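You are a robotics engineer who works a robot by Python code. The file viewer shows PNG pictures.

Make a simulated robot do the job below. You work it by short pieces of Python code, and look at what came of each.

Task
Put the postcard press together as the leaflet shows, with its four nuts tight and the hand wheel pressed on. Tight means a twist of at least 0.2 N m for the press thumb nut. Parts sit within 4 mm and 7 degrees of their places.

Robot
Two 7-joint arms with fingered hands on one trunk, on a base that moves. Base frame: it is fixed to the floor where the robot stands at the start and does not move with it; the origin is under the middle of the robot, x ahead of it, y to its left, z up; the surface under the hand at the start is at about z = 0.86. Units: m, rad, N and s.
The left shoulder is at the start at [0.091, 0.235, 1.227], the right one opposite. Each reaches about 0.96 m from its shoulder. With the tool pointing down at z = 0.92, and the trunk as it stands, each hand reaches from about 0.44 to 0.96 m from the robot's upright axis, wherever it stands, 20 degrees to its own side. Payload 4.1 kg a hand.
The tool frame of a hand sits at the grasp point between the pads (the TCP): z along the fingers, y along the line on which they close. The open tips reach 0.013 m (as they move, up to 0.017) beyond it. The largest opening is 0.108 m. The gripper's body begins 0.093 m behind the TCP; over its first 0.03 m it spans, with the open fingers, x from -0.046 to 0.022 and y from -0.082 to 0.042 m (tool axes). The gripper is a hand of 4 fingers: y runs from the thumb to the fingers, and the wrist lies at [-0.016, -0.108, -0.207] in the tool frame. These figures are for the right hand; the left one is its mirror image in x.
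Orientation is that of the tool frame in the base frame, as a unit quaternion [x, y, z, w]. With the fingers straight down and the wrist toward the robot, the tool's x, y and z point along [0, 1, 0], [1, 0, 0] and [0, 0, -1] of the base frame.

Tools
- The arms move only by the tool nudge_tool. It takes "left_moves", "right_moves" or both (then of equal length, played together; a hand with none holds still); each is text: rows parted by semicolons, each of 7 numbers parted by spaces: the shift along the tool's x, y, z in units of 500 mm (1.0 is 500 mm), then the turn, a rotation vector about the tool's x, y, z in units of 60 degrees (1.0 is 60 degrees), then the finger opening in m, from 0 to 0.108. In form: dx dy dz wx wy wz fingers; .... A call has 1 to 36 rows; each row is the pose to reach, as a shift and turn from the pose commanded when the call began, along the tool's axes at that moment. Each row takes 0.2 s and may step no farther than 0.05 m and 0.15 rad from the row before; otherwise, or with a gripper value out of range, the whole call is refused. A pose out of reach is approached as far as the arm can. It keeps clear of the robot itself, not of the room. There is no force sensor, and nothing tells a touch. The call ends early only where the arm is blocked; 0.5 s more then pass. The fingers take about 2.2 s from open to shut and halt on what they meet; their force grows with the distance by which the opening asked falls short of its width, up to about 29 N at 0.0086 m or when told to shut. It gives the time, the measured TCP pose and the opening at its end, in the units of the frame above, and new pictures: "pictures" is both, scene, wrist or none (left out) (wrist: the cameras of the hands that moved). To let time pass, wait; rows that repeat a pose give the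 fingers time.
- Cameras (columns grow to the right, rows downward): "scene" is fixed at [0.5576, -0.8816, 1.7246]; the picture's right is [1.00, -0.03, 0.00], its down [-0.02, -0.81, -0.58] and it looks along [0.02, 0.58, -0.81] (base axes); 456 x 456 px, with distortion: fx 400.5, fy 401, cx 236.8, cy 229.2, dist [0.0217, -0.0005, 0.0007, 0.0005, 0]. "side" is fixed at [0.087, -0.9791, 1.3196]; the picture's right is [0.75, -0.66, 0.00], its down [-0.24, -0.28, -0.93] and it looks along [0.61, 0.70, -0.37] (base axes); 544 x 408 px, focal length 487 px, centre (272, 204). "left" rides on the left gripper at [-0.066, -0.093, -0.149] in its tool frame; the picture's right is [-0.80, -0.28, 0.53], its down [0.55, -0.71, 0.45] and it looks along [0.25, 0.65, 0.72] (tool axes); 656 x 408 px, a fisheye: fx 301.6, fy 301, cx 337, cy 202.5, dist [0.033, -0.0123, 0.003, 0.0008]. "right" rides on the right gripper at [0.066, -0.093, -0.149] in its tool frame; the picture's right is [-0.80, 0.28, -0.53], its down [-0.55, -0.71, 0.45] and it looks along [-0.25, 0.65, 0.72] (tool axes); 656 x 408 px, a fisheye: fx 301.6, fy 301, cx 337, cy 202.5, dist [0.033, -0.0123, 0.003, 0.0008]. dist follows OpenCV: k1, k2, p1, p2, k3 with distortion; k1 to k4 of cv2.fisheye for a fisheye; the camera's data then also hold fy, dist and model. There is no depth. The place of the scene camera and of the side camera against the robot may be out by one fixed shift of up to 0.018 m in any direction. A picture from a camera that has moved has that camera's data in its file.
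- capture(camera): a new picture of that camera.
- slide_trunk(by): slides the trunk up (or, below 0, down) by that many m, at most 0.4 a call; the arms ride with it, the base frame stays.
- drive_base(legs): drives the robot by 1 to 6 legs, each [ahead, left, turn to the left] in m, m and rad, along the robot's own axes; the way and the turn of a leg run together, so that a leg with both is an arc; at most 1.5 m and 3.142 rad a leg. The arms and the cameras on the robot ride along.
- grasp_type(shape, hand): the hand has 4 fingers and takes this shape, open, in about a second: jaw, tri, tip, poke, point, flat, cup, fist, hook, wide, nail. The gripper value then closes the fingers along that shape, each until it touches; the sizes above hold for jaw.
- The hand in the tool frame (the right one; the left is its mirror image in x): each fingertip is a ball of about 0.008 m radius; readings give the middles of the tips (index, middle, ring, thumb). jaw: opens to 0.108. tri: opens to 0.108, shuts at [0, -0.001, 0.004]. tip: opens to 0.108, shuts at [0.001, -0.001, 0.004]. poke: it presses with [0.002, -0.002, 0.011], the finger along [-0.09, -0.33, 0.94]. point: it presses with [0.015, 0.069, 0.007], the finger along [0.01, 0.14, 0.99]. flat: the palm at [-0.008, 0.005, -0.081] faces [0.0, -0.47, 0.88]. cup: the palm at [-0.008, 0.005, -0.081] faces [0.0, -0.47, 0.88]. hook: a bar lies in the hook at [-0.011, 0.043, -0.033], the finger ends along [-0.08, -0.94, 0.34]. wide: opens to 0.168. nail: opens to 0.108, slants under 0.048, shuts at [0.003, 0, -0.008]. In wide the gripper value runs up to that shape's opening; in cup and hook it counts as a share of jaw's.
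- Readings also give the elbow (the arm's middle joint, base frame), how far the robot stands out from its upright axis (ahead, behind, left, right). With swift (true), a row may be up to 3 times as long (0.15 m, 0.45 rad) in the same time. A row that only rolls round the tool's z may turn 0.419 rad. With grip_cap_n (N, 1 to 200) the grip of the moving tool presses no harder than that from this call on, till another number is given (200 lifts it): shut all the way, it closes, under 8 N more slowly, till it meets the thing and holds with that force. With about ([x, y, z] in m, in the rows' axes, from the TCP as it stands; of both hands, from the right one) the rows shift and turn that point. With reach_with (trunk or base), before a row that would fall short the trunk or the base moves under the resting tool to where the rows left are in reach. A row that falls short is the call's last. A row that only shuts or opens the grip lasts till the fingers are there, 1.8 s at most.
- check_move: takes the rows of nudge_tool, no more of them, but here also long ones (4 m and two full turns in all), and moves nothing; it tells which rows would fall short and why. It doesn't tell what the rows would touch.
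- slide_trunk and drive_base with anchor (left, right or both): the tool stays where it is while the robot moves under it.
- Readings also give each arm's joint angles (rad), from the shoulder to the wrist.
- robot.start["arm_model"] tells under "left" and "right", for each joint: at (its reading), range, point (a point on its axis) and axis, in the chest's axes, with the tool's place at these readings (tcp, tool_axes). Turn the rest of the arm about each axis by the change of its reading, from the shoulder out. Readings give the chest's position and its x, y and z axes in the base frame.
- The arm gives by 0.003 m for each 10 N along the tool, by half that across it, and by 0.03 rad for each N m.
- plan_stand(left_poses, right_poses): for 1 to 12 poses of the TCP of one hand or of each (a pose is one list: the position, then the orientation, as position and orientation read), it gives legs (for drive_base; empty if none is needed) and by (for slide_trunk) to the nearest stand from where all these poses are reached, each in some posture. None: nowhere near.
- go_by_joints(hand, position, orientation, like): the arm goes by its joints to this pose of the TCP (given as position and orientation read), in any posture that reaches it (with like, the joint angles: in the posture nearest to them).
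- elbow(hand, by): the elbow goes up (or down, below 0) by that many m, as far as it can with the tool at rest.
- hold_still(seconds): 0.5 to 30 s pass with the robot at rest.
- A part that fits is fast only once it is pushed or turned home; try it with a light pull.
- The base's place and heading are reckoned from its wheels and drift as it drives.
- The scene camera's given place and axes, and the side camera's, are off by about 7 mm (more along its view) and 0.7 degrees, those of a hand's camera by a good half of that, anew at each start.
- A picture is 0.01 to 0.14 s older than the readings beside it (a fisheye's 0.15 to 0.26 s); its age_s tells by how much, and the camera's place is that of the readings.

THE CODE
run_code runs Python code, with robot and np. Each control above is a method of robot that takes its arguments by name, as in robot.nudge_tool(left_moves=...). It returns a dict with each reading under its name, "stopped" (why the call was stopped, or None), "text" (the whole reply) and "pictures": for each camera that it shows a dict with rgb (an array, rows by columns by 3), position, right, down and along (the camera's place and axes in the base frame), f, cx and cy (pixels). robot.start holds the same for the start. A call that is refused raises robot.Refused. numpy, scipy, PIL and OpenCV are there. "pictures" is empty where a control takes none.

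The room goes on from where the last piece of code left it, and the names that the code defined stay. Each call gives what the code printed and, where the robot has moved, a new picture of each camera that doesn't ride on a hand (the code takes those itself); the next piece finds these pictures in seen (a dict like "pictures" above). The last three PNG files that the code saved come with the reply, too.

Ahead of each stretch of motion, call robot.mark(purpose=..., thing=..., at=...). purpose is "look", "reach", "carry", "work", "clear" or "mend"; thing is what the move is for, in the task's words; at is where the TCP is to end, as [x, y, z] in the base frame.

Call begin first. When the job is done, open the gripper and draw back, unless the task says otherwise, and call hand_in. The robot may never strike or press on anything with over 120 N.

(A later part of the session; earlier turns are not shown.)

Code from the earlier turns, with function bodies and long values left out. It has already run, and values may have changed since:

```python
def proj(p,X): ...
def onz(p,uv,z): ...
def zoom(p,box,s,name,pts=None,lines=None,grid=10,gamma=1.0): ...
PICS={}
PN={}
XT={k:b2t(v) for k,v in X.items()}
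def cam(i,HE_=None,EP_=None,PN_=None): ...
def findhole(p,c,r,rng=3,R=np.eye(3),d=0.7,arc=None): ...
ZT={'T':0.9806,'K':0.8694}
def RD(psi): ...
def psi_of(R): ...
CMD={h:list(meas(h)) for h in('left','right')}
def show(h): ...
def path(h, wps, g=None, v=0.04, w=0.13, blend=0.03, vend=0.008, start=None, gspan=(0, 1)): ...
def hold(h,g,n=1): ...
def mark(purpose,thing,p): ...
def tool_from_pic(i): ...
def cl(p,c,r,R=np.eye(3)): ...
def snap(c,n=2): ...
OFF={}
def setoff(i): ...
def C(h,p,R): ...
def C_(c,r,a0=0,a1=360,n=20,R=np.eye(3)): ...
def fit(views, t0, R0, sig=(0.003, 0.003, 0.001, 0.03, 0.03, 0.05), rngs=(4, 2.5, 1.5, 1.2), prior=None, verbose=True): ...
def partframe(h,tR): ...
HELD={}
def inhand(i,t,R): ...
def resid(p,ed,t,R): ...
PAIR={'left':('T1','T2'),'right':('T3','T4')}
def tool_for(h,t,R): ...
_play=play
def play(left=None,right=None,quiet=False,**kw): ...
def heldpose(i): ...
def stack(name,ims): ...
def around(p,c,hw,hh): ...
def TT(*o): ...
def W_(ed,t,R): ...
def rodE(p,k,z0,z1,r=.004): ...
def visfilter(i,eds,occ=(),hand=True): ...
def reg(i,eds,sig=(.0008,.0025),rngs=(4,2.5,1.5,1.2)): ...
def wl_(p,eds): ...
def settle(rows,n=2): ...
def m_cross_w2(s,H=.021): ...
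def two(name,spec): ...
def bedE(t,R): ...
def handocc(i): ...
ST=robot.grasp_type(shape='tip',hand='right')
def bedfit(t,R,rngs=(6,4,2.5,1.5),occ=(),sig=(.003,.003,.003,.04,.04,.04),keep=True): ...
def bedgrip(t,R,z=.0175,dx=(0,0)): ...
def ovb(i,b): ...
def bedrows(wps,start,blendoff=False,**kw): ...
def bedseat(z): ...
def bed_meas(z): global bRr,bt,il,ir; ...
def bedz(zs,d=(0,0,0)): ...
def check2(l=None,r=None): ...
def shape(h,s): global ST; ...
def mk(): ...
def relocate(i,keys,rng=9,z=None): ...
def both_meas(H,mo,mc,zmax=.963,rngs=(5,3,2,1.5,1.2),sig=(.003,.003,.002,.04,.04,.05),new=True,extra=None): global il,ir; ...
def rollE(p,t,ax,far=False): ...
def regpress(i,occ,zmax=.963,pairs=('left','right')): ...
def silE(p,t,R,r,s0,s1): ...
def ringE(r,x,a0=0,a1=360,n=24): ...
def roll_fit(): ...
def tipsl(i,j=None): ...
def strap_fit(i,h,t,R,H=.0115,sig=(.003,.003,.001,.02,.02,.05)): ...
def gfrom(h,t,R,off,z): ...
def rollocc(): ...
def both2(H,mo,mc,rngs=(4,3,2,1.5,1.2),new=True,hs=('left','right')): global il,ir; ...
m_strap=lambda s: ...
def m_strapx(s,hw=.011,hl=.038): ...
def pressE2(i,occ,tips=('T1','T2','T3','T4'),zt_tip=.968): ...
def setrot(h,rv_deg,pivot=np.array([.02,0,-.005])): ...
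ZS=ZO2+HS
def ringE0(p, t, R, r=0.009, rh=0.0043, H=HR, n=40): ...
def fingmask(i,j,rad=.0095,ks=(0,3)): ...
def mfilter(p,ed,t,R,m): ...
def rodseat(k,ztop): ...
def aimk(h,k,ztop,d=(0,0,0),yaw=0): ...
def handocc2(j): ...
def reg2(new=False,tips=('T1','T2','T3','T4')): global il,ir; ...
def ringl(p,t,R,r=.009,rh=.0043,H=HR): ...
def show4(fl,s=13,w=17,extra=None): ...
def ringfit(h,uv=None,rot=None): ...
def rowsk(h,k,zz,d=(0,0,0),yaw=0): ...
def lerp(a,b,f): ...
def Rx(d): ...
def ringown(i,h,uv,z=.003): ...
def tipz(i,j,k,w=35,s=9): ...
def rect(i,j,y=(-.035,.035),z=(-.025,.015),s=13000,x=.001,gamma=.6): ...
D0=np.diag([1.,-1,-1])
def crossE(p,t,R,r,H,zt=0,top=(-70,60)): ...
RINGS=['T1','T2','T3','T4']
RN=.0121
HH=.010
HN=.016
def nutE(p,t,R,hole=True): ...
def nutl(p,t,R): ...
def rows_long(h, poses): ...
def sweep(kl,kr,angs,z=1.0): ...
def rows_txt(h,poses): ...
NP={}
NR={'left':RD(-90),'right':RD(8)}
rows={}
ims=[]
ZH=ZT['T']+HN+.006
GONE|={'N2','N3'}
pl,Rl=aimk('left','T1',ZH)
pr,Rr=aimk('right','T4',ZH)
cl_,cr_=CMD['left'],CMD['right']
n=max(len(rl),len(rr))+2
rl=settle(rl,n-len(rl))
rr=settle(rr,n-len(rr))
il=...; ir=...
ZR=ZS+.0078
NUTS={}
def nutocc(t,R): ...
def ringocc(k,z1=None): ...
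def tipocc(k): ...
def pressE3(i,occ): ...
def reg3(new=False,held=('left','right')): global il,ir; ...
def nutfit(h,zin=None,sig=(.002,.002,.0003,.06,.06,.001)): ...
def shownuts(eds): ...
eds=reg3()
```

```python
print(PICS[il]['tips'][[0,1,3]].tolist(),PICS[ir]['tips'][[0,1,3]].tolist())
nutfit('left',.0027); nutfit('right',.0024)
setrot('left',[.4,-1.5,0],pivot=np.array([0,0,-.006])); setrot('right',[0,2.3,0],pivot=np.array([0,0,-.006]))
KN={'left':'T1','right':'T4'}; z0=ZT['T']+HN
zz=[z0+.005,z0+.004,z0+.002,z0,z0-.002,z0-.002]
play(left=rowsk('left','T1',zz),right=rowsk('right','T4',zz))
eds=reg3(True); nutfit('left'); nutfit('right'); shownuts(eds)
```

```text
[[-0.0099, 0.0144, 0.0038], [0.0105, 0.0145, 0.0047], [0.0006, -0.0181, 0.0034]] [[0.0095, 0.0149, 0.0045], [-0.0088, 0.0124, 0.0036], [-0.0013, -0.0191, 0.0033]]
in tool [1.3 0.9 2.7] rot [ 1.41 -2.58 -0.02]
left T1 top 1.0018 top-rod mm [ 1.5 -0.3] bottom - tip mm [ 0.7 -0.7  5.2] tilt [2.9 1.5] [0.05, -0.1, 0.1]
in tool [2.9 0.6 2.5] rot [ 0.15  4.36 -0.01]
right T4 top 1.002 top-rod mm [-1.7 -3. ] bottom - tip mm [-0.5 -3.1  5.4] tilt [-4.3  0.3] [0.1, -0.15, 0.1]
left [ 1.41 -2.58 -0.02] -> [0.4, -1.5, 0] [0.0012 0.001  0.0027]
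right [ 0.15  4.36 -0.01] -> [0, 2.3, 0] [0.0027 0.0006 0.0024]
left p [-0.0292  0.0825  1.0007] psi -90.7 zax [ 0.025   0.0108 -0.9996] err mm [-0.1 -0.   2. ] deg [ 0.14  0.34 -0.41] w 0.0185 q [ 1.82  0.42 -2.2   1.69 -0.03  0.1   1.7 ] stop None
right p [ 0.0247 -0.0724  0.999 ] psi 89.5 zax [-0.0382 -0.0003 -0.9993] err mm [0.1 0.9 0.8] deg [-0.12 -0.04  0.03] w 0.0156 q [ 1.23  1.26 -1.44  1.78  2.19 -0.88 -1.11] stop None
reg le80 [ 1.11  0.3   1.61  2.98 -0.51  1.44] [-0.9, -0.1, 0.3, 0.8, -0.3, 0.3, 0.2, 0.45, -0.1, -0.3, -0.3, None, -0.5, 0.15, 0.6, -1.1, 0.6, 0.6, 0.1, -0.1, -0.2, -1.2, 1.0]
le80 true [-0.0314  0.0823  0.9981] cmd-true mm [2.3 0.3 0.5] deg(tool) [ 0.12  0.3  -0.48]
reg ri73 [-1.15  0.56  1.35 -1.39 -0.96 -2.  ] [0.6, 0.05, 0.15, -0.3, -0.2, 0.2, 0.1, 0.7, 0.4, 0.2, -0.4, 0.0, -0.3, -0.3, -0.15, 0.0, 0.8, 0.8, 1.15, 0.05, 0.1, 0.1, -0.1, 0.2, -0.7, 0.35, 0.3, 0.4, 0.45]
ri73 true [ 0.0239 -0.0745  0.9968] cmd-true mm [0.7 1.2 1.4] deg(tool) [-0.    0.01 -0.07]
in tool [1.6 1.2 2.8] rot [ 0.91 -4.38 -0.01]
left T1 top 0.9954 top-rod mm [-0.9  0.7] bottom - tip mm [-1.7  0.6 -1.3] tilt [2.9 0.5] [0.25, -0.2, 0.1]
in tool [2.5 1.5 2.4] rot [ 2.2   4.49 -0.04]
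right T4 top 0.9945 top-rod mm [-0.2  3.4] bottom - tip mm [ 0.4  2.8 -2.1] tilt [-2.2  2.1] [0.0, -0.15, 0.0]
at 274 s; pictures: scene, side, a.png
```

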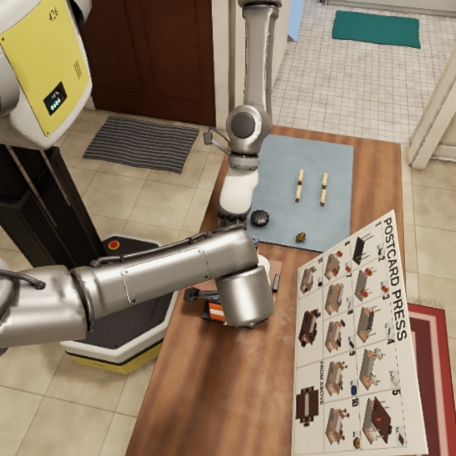

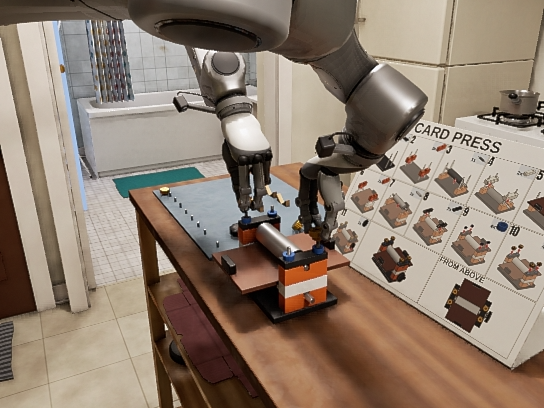

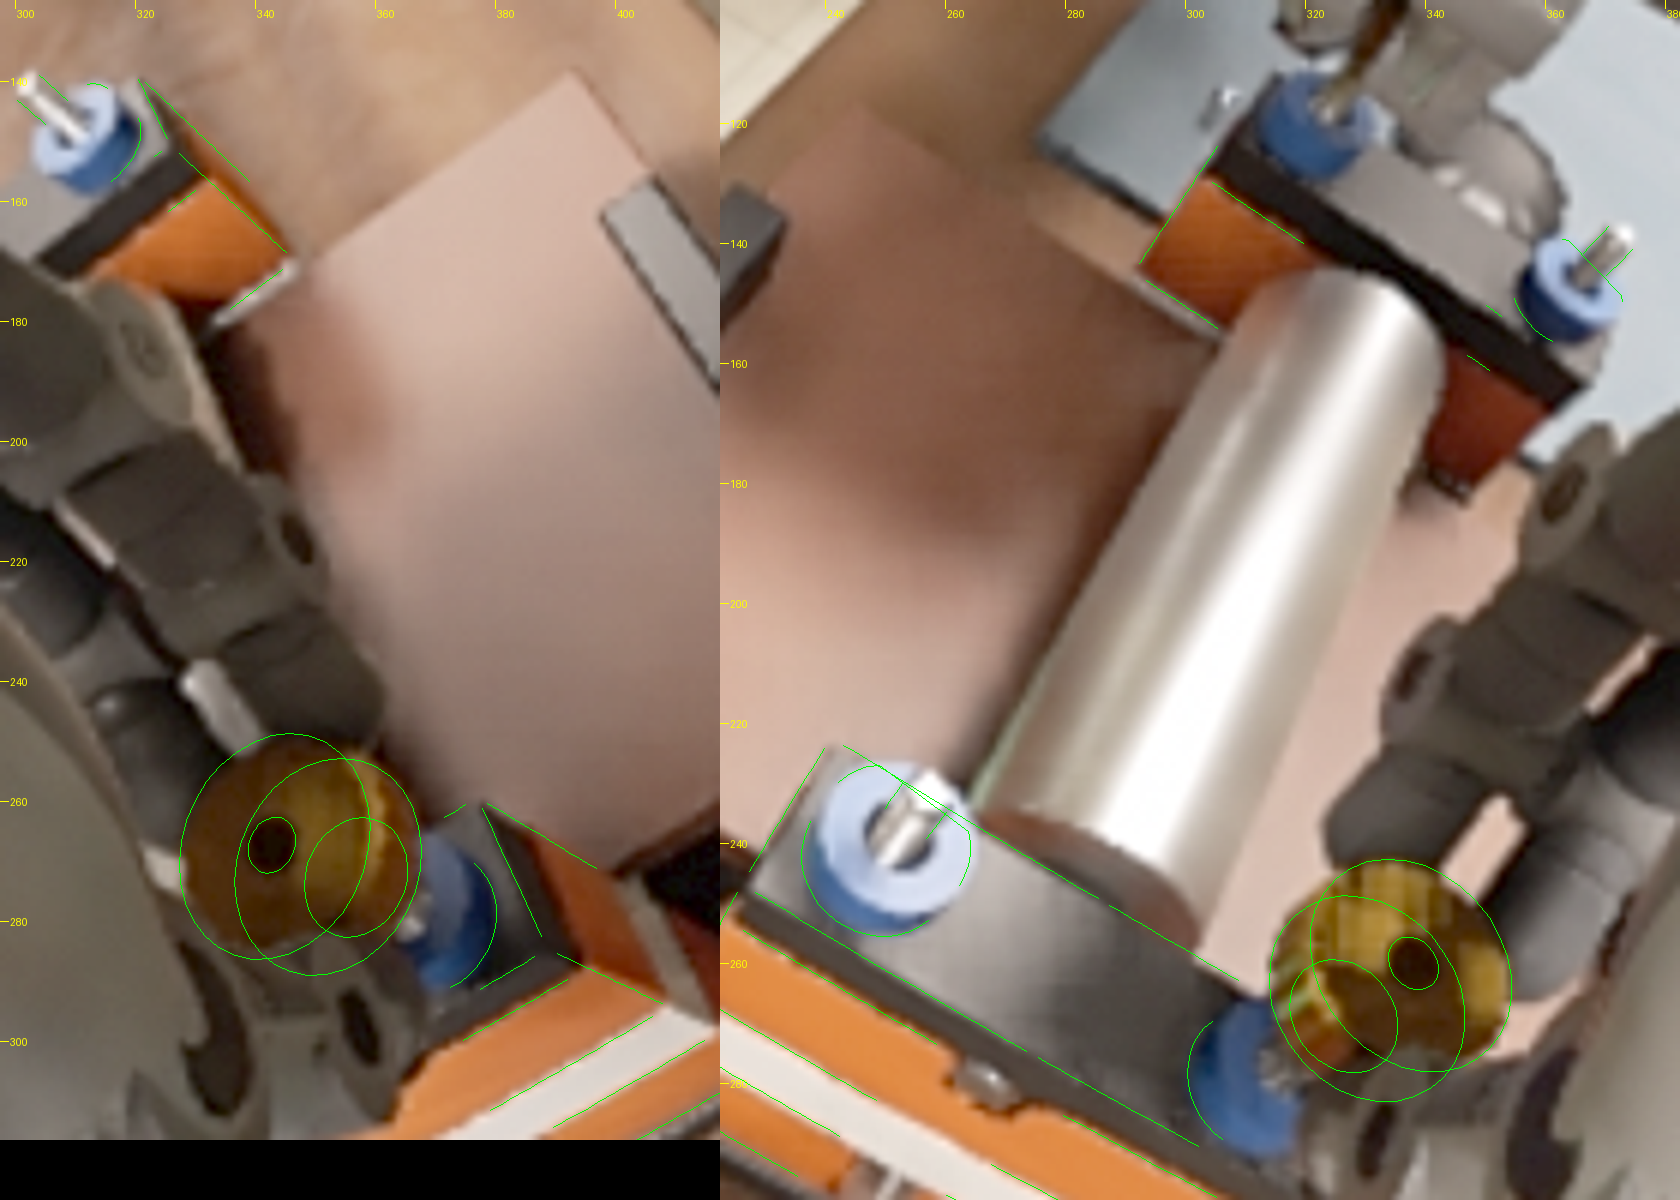

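```python
pL,RL=CMD['left']; pR,RR=CMD['right']
play(left=[(pL+[.0012,-.0006,z],RL,0.) for z in(0.001,0.0005,-.001,-.002,-.002)],right=[(pR+[-.0001,-.0024,z],RR,0.) for z in(0.001,0.0005,-.001,-.002,-.002)])
eds=reg3(True); nutfit('left'); nutfit('right'); shownuts(eds); print(PICS[il]['tips'][[0,1,3]].tolist(),PICS[ir]['tips'][[0,1,3]].tolist())
isd=snap('side'); stack('b.png',[zoom(cam(isd),(295,215,340,260),18,None,gamma=.6,grid=10),zoom(cam(isd),(230,185,275,230),18,None,gamma=.6,grid=10)])
```

```text
left p [-0.0289  0.0816  0.9995] psi -90.7 zax [ 0.025   0.0108 -0.9996] err mm [-0.9 -0.4  2.8] deg [ 0.14  0.34 -0.41] w 0.0186 q [ 1.81  0.41 -2.2   1.68 -0.02  0.1   1.7 ] stop None
right p [ 0.0263 -0.0763  0.9963] psi 89.5 zax [-0.0382 -0.0003 -0.9993] err mm [ 1.8 -0.5  0.1] deg [-0.12 -0.04  0.03] w 0.0143 q [ 1.22  1.26 -1.44  1.77  2.19 -0.89 -1.12] stop None
reg le81 [ 1.68  1.69  2.14  0.92 -0.17  1.83] [-0.3, 0.05, 0.5, 0.4, -0.1, 0.2, 0.2, 0.3, -0.2, -0.4, -0.4, 0.2, -0.6, 0.25, 0.4, -1.1, 0.2, 0.6, -0.95, 0.1, -0.1, 0.05, -1.0, 0.6]
le81 true [-0.0294  0.0818  0.9963] cmd-true mm [1.5 0.1 0.4] deg(tool) [ 0.13  0.34 -0.48]
reg ri74 [-1.21  0.84  1.08 -1.25 -0.16 -1.24] [0.0, 0.3, -0.3, -0.1, -0.3, 0.2, 0.7, 0.3, 0.3, -0.6, 0.0, -0.4, -0.25, -0.1, -0.1, 0.7, 0.8, 1.45, 0.7, 0.1, 0.1, -0.1, 0.2, -0.75, 0.45, 0.3, -0.6, 0.4]
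ri74 true [ 0.0244 -0.0775  0.9937] cmd-true mm [0.1 1.7 2.6] deg(tool) [ 0.01 -0.13 -0.06]
in tool [1.8 1.  2.9] rot [ 1.79 -4.4  -0.02]
left T1 top 0.9935 top-rod mm [1.3 0.4] bottom - tip mm [ 0.4 -0.  -3.2] tilt [3.  1.4] [0.1, -0.3, 0.3]
in tool [3.1 0.4 2.4] rot [-2.7   5.85 -0.05]
right T4 top 0.9914 top-rod mm [-0.2 -0.7] bottom - tip mm [ 0.7  0.1 -5.2] tilt [-3.5 -2.8] [0.0, -0.15, 0.0]
[[-0.0097, 0.0151, 0.0042], [0.0099, 0.0151, 0.0041], [0.0006, -0.0181, 0.0034]] [[0.0088, 0.016, 0.0053], [-0.009, 0.0137, 0.0037], [-0.0013, -0.0191, 0.0033]]
at 276 s; pictures: scene, side, a.png, b.png
```

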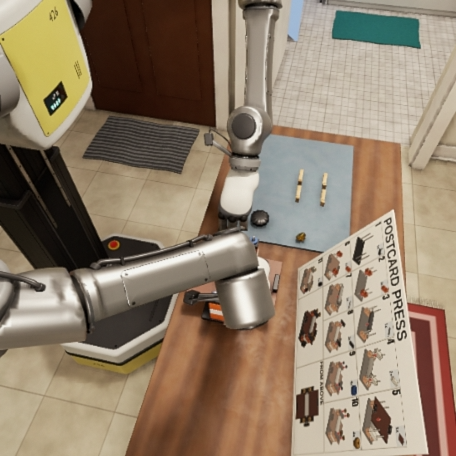

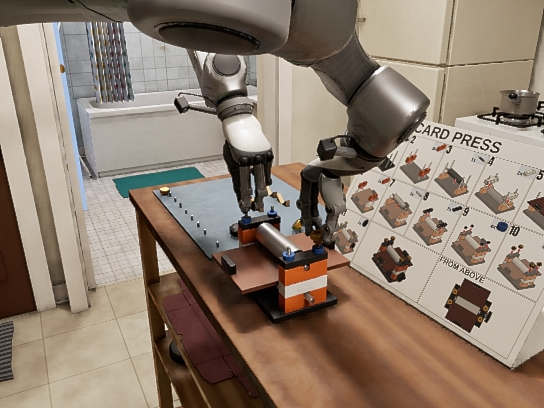

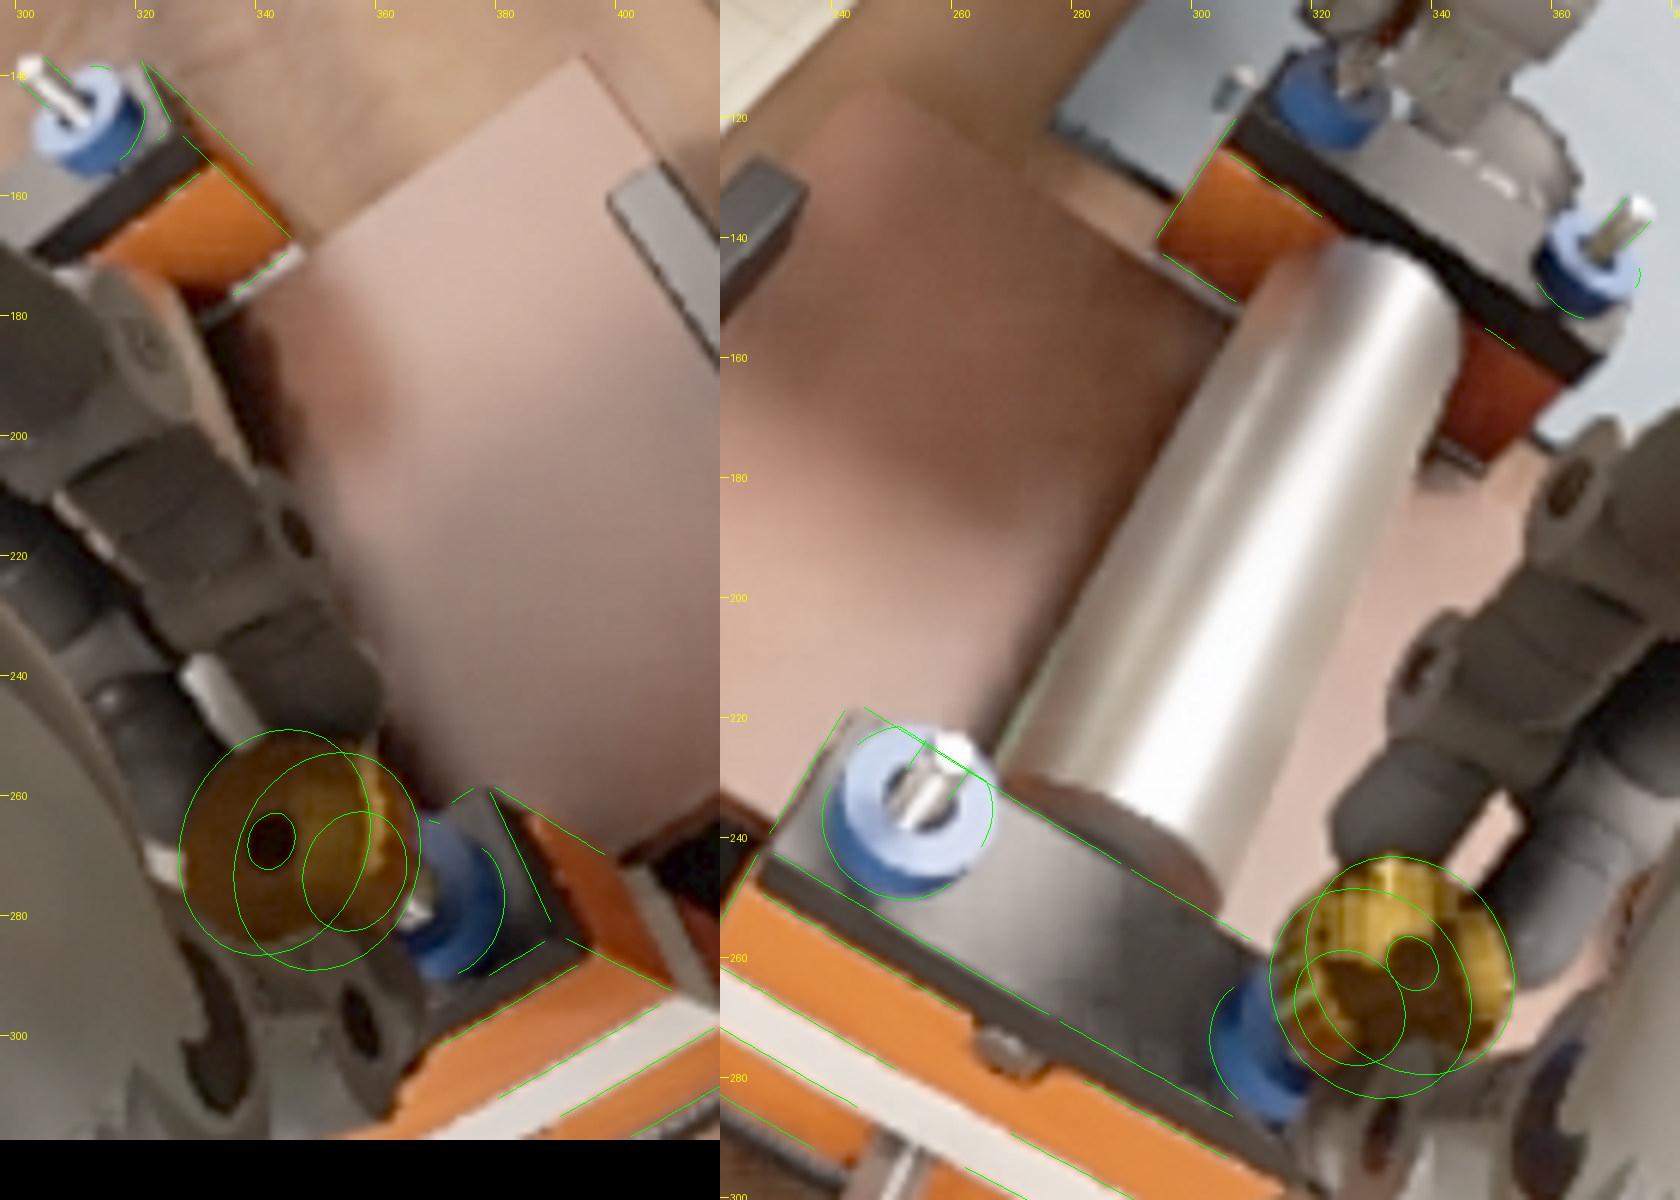

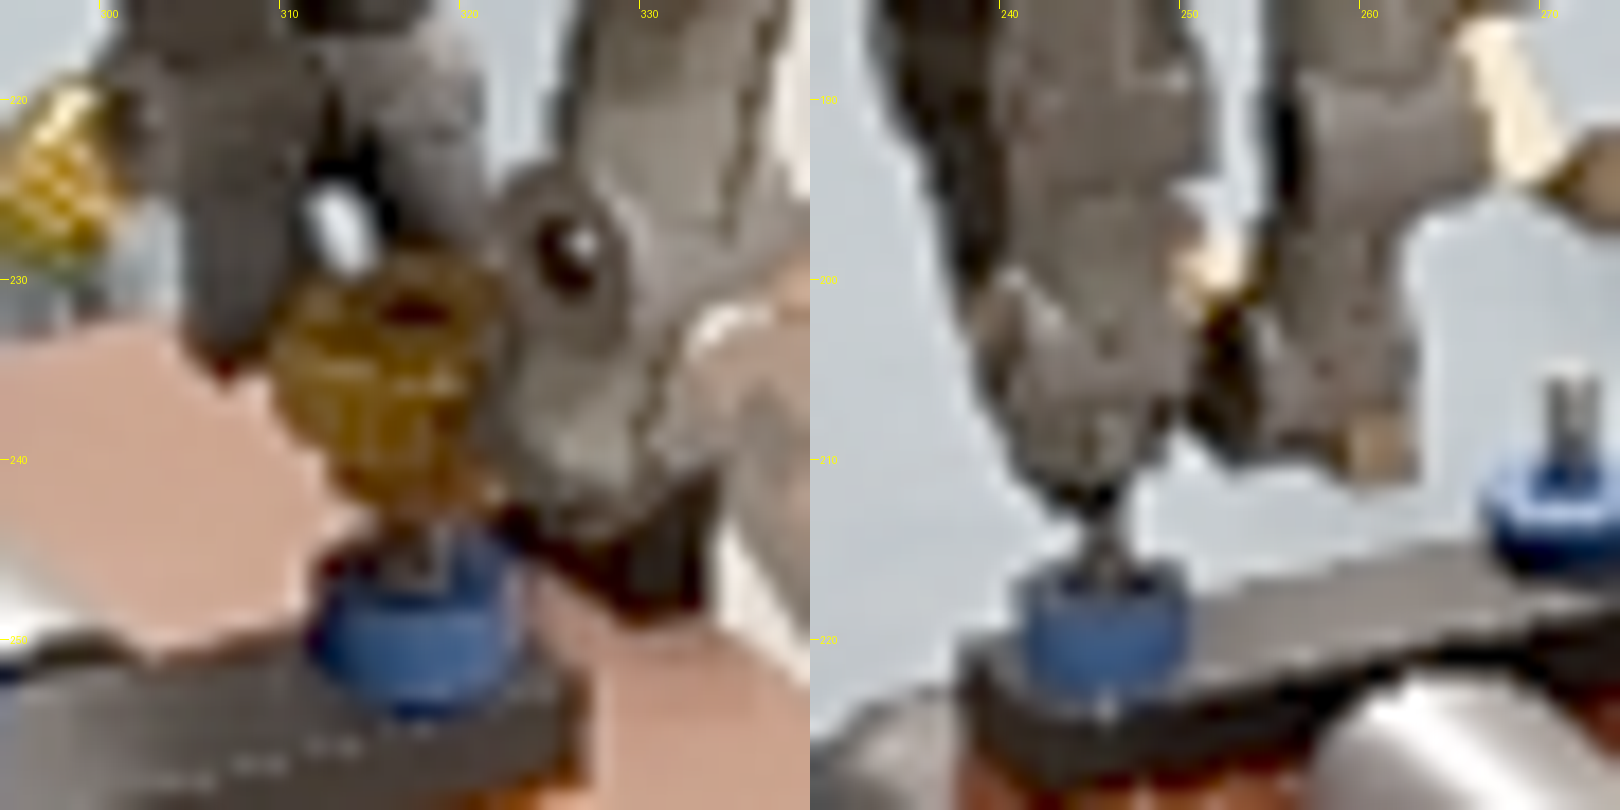

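```python
import inspect
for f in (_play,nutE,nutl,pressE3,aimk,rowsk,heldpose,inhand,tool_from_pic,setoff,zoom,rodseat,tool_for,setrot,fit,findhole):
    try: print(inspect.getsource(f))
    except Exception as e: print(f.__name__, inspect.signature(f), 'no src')
show('left');show('right'); print(ST['text'])
eds=reg3(True); nutfit('left'); nutfit('right'); shownuts(eds)
```

```text
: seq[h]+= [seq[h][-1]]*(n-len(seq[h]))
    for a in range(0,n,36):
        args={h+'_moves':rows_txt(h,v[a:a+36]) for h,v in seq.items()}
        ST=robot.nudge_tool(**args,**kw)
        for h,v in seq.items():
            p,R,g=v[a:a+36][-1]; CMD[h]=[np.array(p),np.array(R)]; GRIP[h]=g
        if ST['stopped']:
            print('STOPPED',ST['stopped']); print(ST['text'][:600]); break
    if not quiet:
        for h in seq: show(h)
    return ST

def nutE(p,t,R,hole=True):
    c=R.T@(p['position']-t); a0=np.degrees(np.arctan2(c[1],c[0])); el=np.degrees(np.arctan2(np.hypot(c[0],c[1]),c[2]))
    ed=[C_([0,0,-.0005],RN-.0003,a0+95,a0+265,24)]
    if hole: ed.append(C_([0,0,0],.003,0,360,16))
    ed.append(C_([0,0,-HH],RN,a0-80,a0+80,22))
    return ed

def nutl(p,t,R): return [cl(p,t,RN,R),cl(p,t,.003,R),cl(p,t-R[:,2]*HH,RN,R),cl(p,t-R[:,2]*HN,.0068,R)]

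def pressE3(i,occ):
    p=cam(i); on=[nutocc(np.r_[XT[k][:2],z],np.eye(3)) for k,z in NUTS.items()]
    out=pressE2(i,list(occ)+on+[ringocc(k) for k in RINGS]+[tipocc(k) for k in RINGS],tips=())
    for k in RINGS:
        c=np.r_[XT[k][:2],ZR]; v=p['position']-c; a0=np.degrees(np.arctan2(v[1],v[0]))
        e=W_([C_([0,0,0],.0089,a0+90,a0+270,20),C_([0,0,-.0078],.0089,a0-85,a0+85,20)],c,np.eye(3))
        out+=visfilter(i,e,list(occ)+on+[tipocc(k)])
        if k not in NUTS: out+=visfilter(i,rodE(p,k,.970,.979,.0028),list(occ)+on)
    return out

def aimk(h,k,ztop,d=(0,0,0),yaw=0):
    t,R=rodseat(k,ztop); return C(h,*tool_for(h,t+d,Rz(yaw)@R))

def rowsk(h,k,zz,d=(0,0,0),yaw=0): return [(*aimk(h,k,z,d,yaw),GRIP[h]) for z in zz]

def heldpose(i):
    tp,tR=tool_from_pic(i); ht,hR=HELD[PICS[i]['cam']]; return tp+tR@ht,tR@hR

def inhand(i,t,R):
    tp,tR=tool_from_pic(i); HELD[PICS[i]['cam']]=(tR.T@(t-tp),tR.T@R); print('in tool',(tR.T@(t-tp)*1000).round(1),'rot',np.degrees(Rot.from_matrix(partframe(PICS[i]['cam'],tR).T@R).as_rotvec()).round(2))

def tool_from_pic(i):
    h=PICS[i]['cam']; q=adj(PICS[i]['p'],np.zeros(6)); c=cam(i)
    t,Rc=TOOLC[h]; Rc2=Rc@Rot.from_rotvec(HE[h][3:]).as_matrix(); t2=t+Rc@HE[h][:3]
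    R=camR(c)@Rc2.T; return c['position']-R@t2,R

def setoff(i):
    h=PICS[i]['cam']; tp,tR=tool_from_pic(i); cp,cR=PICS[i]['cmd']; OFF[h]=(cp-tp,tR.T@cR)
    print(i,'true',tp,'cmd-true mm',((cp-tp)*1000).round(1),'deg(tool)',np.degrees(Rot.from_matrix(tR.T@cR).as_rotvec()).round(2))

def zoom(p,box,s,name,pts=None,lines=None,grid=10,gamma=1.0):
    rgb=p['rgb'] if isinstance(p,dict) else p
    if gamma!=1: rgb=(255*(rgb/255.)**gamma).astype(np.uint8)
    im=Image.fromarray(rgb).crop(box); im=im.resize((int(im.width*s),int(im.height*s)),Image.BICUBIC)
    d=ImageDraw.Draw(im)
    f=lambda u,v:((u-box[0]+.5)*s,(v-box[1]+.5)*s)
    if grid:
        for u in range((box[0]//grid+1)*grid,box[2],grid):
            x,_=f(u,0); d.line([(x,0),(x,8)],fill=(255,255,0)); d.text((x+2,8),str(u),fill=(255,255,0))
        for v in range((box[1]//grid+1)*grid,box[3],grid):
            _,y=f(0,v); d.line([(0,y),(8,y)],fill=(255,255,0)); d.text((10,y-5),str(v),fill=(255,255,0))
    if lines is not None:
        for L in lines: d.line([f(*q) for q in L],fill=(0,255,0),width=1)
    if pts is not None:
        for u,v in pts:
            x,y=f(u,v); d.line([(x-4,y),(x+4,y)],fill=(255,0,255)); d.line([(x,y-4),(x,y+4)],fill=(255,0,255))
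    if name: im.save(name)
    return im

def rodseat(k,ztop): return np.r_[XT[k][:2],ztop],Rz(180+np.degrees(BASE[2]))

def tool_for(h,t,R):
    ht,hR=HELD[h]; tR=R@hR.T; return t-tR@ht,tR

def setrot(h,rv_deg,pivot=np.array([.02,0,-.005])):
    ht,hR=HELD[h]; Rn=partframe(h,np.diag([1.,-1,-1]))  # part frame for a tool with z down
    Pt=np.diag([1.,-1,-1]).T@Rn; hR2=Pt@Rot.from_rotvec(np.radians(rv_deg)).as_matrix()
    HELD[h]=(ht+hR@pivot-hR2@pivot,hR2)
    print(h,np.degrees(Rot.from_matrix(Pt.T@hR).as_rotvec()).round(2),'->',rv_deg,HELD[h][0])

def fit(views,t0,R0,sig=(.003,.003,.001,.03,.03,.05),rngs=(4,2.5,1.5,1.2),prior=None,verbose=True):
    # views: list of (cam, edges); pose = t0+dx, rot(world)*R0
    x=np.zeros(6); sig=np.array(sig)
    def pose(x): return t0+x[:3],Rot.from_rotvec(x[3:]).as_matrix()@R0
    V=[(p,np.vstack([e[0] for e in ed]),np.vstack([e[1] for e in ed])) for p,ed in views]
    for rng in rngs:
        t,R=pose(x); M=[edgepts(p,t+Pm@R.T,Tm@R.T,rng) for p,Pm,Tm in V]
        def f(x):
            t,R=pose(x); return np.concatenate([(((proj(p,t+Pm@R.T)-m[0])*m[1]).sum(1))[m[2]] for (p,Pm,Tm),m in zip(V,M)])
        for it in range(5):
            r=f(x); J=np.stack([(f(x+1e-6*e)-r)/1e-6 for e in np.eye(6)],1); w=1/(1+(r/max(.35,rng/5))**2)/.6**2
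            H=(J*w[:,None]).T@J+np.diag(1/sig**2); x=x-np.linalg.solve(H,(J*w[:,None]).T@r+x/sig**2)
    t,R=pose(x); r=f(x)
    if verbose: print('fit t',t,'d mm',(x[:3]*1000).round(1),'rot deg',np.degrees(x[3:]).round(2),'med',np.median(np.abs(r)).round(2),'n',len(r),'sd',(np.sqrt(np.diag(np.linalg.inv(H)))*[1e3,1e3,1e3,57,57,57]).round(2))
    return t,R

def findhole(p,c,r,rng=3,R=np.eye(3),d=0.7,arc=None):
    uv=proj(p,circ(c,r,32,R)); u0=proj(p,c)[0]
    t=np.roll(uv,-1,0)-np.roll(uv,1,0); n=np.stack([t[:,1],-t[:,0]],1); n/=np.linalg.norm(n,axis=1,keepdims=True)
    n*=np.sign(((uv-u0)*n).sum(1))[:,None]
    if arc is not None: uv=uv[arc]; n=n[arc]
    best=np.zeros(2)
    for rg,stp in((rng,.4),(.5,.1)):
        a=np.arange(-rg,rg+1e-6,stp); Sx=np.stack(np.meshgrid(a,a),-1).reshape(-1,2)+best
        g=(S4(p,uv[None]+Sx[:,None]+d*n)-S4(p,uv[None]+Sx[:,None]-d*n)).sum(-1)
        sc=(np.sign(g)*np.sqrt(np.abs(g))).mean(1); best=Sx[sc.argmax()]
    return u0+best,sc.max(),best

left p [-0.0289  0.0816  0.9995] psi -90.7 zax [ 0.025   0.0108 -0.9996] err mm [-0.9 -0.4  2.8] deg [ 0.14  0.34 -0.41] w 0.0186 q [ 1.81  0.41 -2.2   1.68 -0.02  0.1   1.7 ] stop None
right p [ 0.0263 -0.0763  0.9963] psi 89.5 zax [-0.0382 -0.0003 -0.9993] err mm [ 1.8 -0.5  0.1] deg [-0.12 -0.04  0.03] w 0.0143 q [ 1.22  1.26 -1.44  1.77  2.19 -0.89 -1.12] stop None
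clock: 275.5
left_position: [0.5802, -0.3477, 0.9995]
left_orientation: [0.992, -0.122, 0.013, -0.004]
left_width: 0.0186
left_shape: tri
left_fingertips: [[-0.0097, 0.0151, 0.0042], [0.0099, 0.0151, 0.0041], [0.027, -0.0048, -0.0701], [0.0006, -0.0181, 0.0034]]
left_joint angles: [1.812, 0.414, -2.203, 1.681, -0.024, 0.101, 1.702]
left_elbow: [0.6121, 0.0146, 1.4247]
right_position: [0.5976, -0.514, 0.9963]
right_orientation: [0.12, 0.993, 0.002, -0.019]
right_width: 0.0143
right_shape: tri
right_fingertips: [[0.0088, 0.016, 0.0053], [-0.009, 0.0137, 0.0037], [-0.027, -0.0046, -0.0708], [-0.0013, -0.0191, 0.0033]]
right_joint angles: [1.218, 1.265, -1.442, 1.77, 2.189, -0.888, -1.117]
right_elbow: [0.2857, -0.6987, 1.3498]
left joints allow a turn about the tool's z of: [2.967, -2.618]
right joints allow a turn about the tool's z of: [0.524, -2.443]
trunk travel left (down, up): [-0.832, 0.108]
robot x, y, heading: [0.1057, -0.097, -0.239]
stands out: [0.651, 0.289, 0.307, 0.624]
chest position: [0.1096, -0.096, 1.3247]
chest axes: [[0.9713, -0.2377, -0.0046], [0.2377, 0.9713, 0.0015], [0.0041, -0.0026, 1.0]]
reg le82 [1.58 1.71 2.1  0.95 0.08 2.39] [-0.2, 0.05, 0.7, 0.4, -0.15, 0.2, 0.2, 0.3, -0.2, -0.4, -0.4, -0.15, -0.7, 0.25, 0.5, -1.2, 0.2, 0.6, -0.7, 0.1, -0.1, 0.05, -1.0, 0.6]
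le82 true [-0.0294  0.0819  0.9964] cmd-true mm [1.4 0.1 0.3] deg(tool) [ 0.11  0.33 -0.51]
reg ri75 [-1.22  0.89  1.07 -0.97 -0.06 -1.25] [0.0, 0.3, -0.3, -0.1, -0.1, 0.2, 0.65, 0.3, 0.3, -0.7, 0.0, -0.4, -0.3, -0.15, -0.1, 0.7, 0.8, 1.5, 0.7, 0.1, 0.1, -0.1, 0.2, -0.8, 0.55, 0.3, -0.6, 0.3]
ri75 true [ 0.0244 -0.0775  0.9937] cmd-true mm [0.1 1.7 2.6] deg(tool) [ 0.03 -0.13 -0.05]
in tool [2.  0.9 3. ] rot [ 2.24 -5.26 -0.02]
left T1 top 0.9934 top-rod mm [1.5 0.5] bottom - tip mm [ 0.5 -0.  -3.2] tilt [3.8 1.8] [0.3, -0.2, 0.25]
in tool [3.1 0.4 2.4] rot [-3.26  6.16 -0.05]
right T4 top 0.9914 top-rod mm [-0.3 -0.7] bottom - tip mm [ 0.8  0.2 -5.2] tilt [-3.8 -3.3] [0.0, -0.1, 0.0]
at 276 s; pictures: a.png
```

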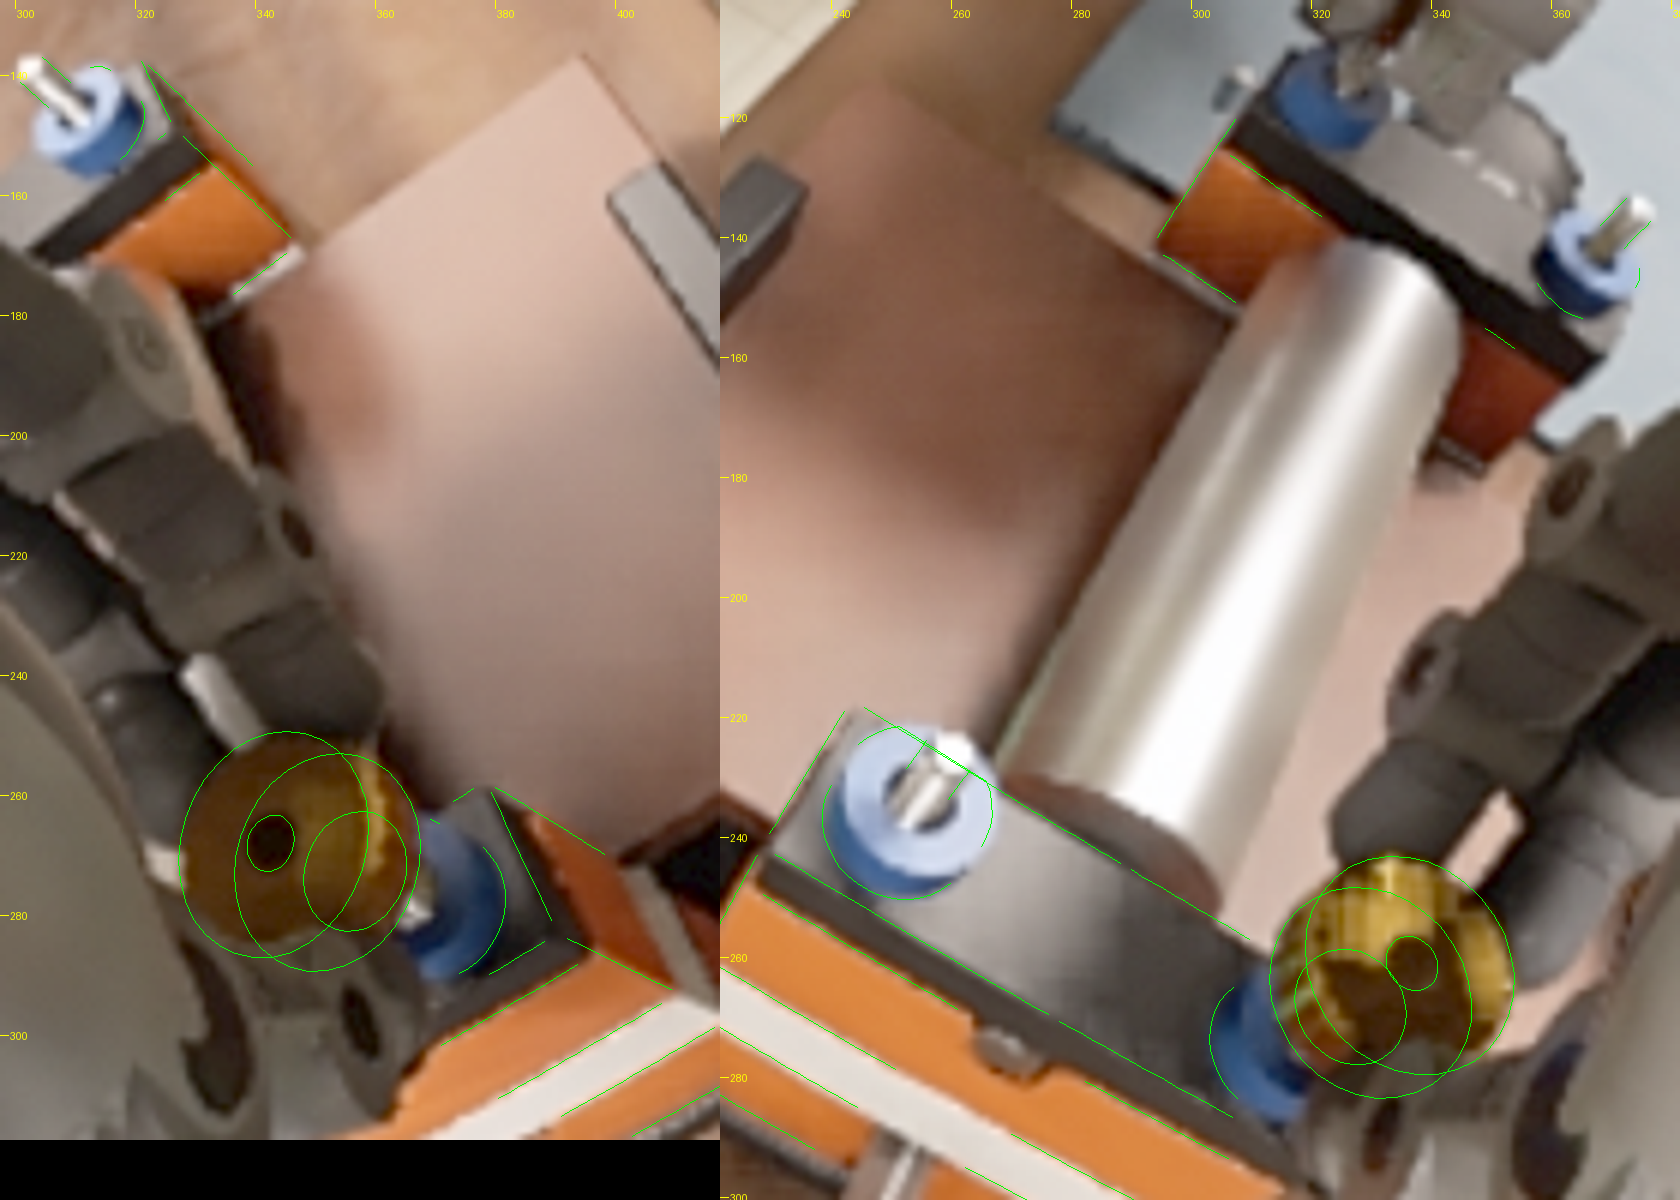

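```python
mark('carry','press thumb nuts',np.r_[XT['T4'][:2],.990])
l=[(CMD['left'][0]-[0,0,d],CMD['left'][1],0) for d in (.002,.004,.005,.005,.005)]
r=[(CMD['right'][0]-[0,0,d],CMD['right'][1],0) for d in (.0015,.003,.004,.004,.004)]
play(l,r)
eds=reg3(True); nutfit('left'); nutfit('right'); shownuts(eds)
print(ST['left_fingertips'],ST['right_fingertips'])
```

```text
left p [-0.0281  0.0812  0.9966] psi -90.6 zax [ 0.0294  0.0073 -0.9995] err mm [-0.1 -0.8  4.9] deg [-0.07  0.09 -0.28] w 0.0183 q [ 1.8   0.41 -2.2   1.68 -0.03  0.1   1.7 ] stop None
right p [ 0.0239 -0.0762  0.9932] psi 89.5 zax [-0.0382 -0.0003 -0.9993] err mm [-0.6 -0.4  1. ] deg [-0.12 -0.04  0.03] w 0.0155 q [ 1.21  1.26 -1.44  1.77  2.18 -0.88 -1.12] stop None
reg le83 [ 0.9   1.39  2.05  0.96 -0.95  2.76] [-0.95, 0.0, 0.5, 0.4, -0.05, 0.1, 0.15, 0.3, -0.2, -0.4, -0.35, -0.3, -0.7, 0.1, 0.3, -1.0, 0.2, 0.4, 0.15, 0.0, -0.05, -1.05, 0.1]
le83 true [-0.0295  0.0818  0.9936] cmd-true mm [ 1.5  0.2 -1.9] deg(tool) [ 0.21  0.08 -0.46]
reg ri76 [-0.5   1.49  0.77 -0.24  0.75 -2.22] [0.1, 0.3, -0.2, -0.1, -0.3, 0.1, 0.45, 0.3, 0.3, -0.3, 0.3, -0.4, -0.3, -0.15, -0.1, 0.8, 0.85, 0.7, 1.3, 0.1, 0.0, -0.15, 0.25, -0.7, 0.6, 0.35, 1.3, 0.45]
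ri76 true [ 0.0237 -0.0772  0.9903] cmd-true mm [0.8 1.4 2. ] deg(tool) [-0.06  0.   -0.08]
in tool [2.9 1.6 2.9] rot [ 8.83 -4.92 -0.13]
left T1 top 0.9908 top-rod mm [ 2.4 -0.3] bottom - tip mm [ 1.5 -2.6 -5.7] tilt [3.4 8.4] [0.0, -0.35, -0.2]
in tool [3.  0.4 2.4] rot [-3.03  6.31 -0.04]
right T4 top 0.988 top-rod mm [-0.9 -0.4] bottom - tip mm [ 0.3  0.5 -8.6] tilt [-4.1 -3. ] [0.0, -0.4, -0.05]
[[-0.0101, 0.014, 0.0047], [0.0106, 0.0142, 0.0038], [0.027, -0.0048, -0.0701], [0.0006, -0.0181, 0.0034]] [[0.0106, 0.0147, 0.005], [-0.009, 0.0137, 0.0037], [-0.027, -0.0046, -0.0708], [-0.0013, -0.0191, 0.0033]]
at 277 s; pictures: scene, side, a.png
```

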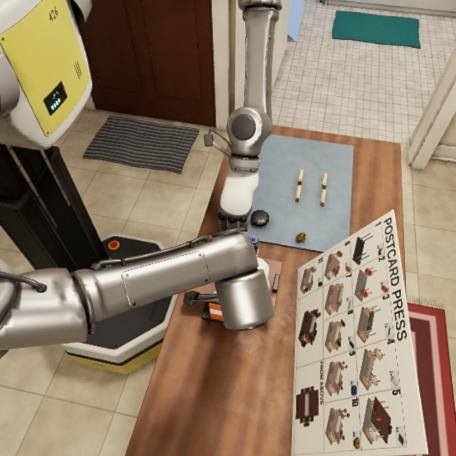

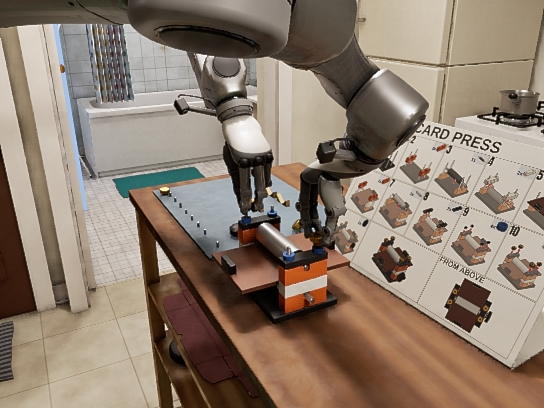

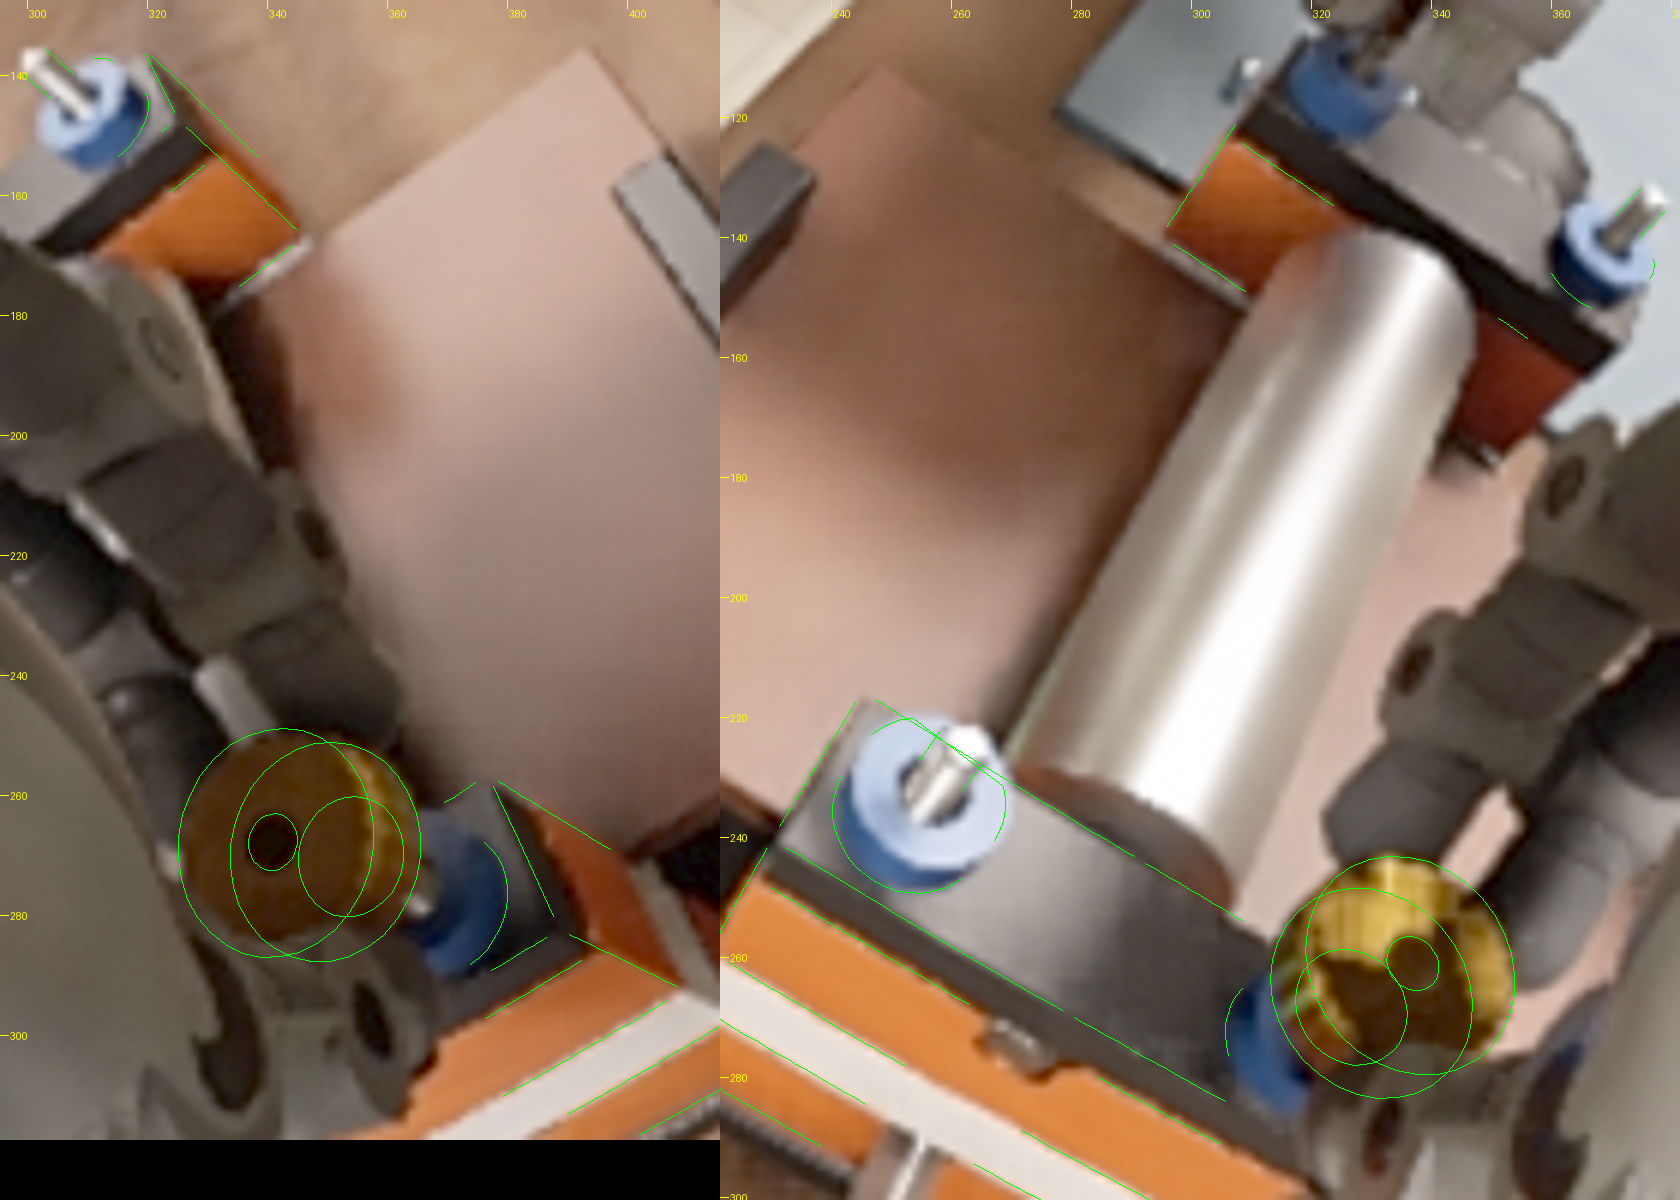

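```python
isd=snap('side'); isc=snap('scene')
ps=cam(isd); ims=[]
for k,i in(('T1',il),('T4',ir)):
    t,R=heldpose(i); u=proj(ps,t)[0].round().astype(int)
    ims.append(zoom(ps,(u[0]-22,u[1]-22,u[0]+22,u[1]+28),14,None,lines=[cl(ps,np.r_[XT[k][:2],ZR],.009,np.eye(3))],gamma=.55,grid=10))
p=cam(ir); u=proj(p,XT['T1'])[0].round().astype(int); print(u)
t,R=heldpose(il)
ims.append(zoom(p,(u[0]-25,u[1]-30,u[0]+25,u[1]+30),12,None,gamma=.5,grid=10))
stack('a.png',ims)
p=cam(il); u=proj(p,XT['T1'])[0].round().astype(int)
stack('b.png',[zoom(cam(j),(315,230,390,305),10,None,gamma=.5,grid=10,pts=proj(cam(j),np.array([XT['T1'],np.r_[XT['T1'][:2],ZR]]))) for j in ('le82',il)])
```

```text
[336 102]
at 277 s; pictures: a.png, b.png
```

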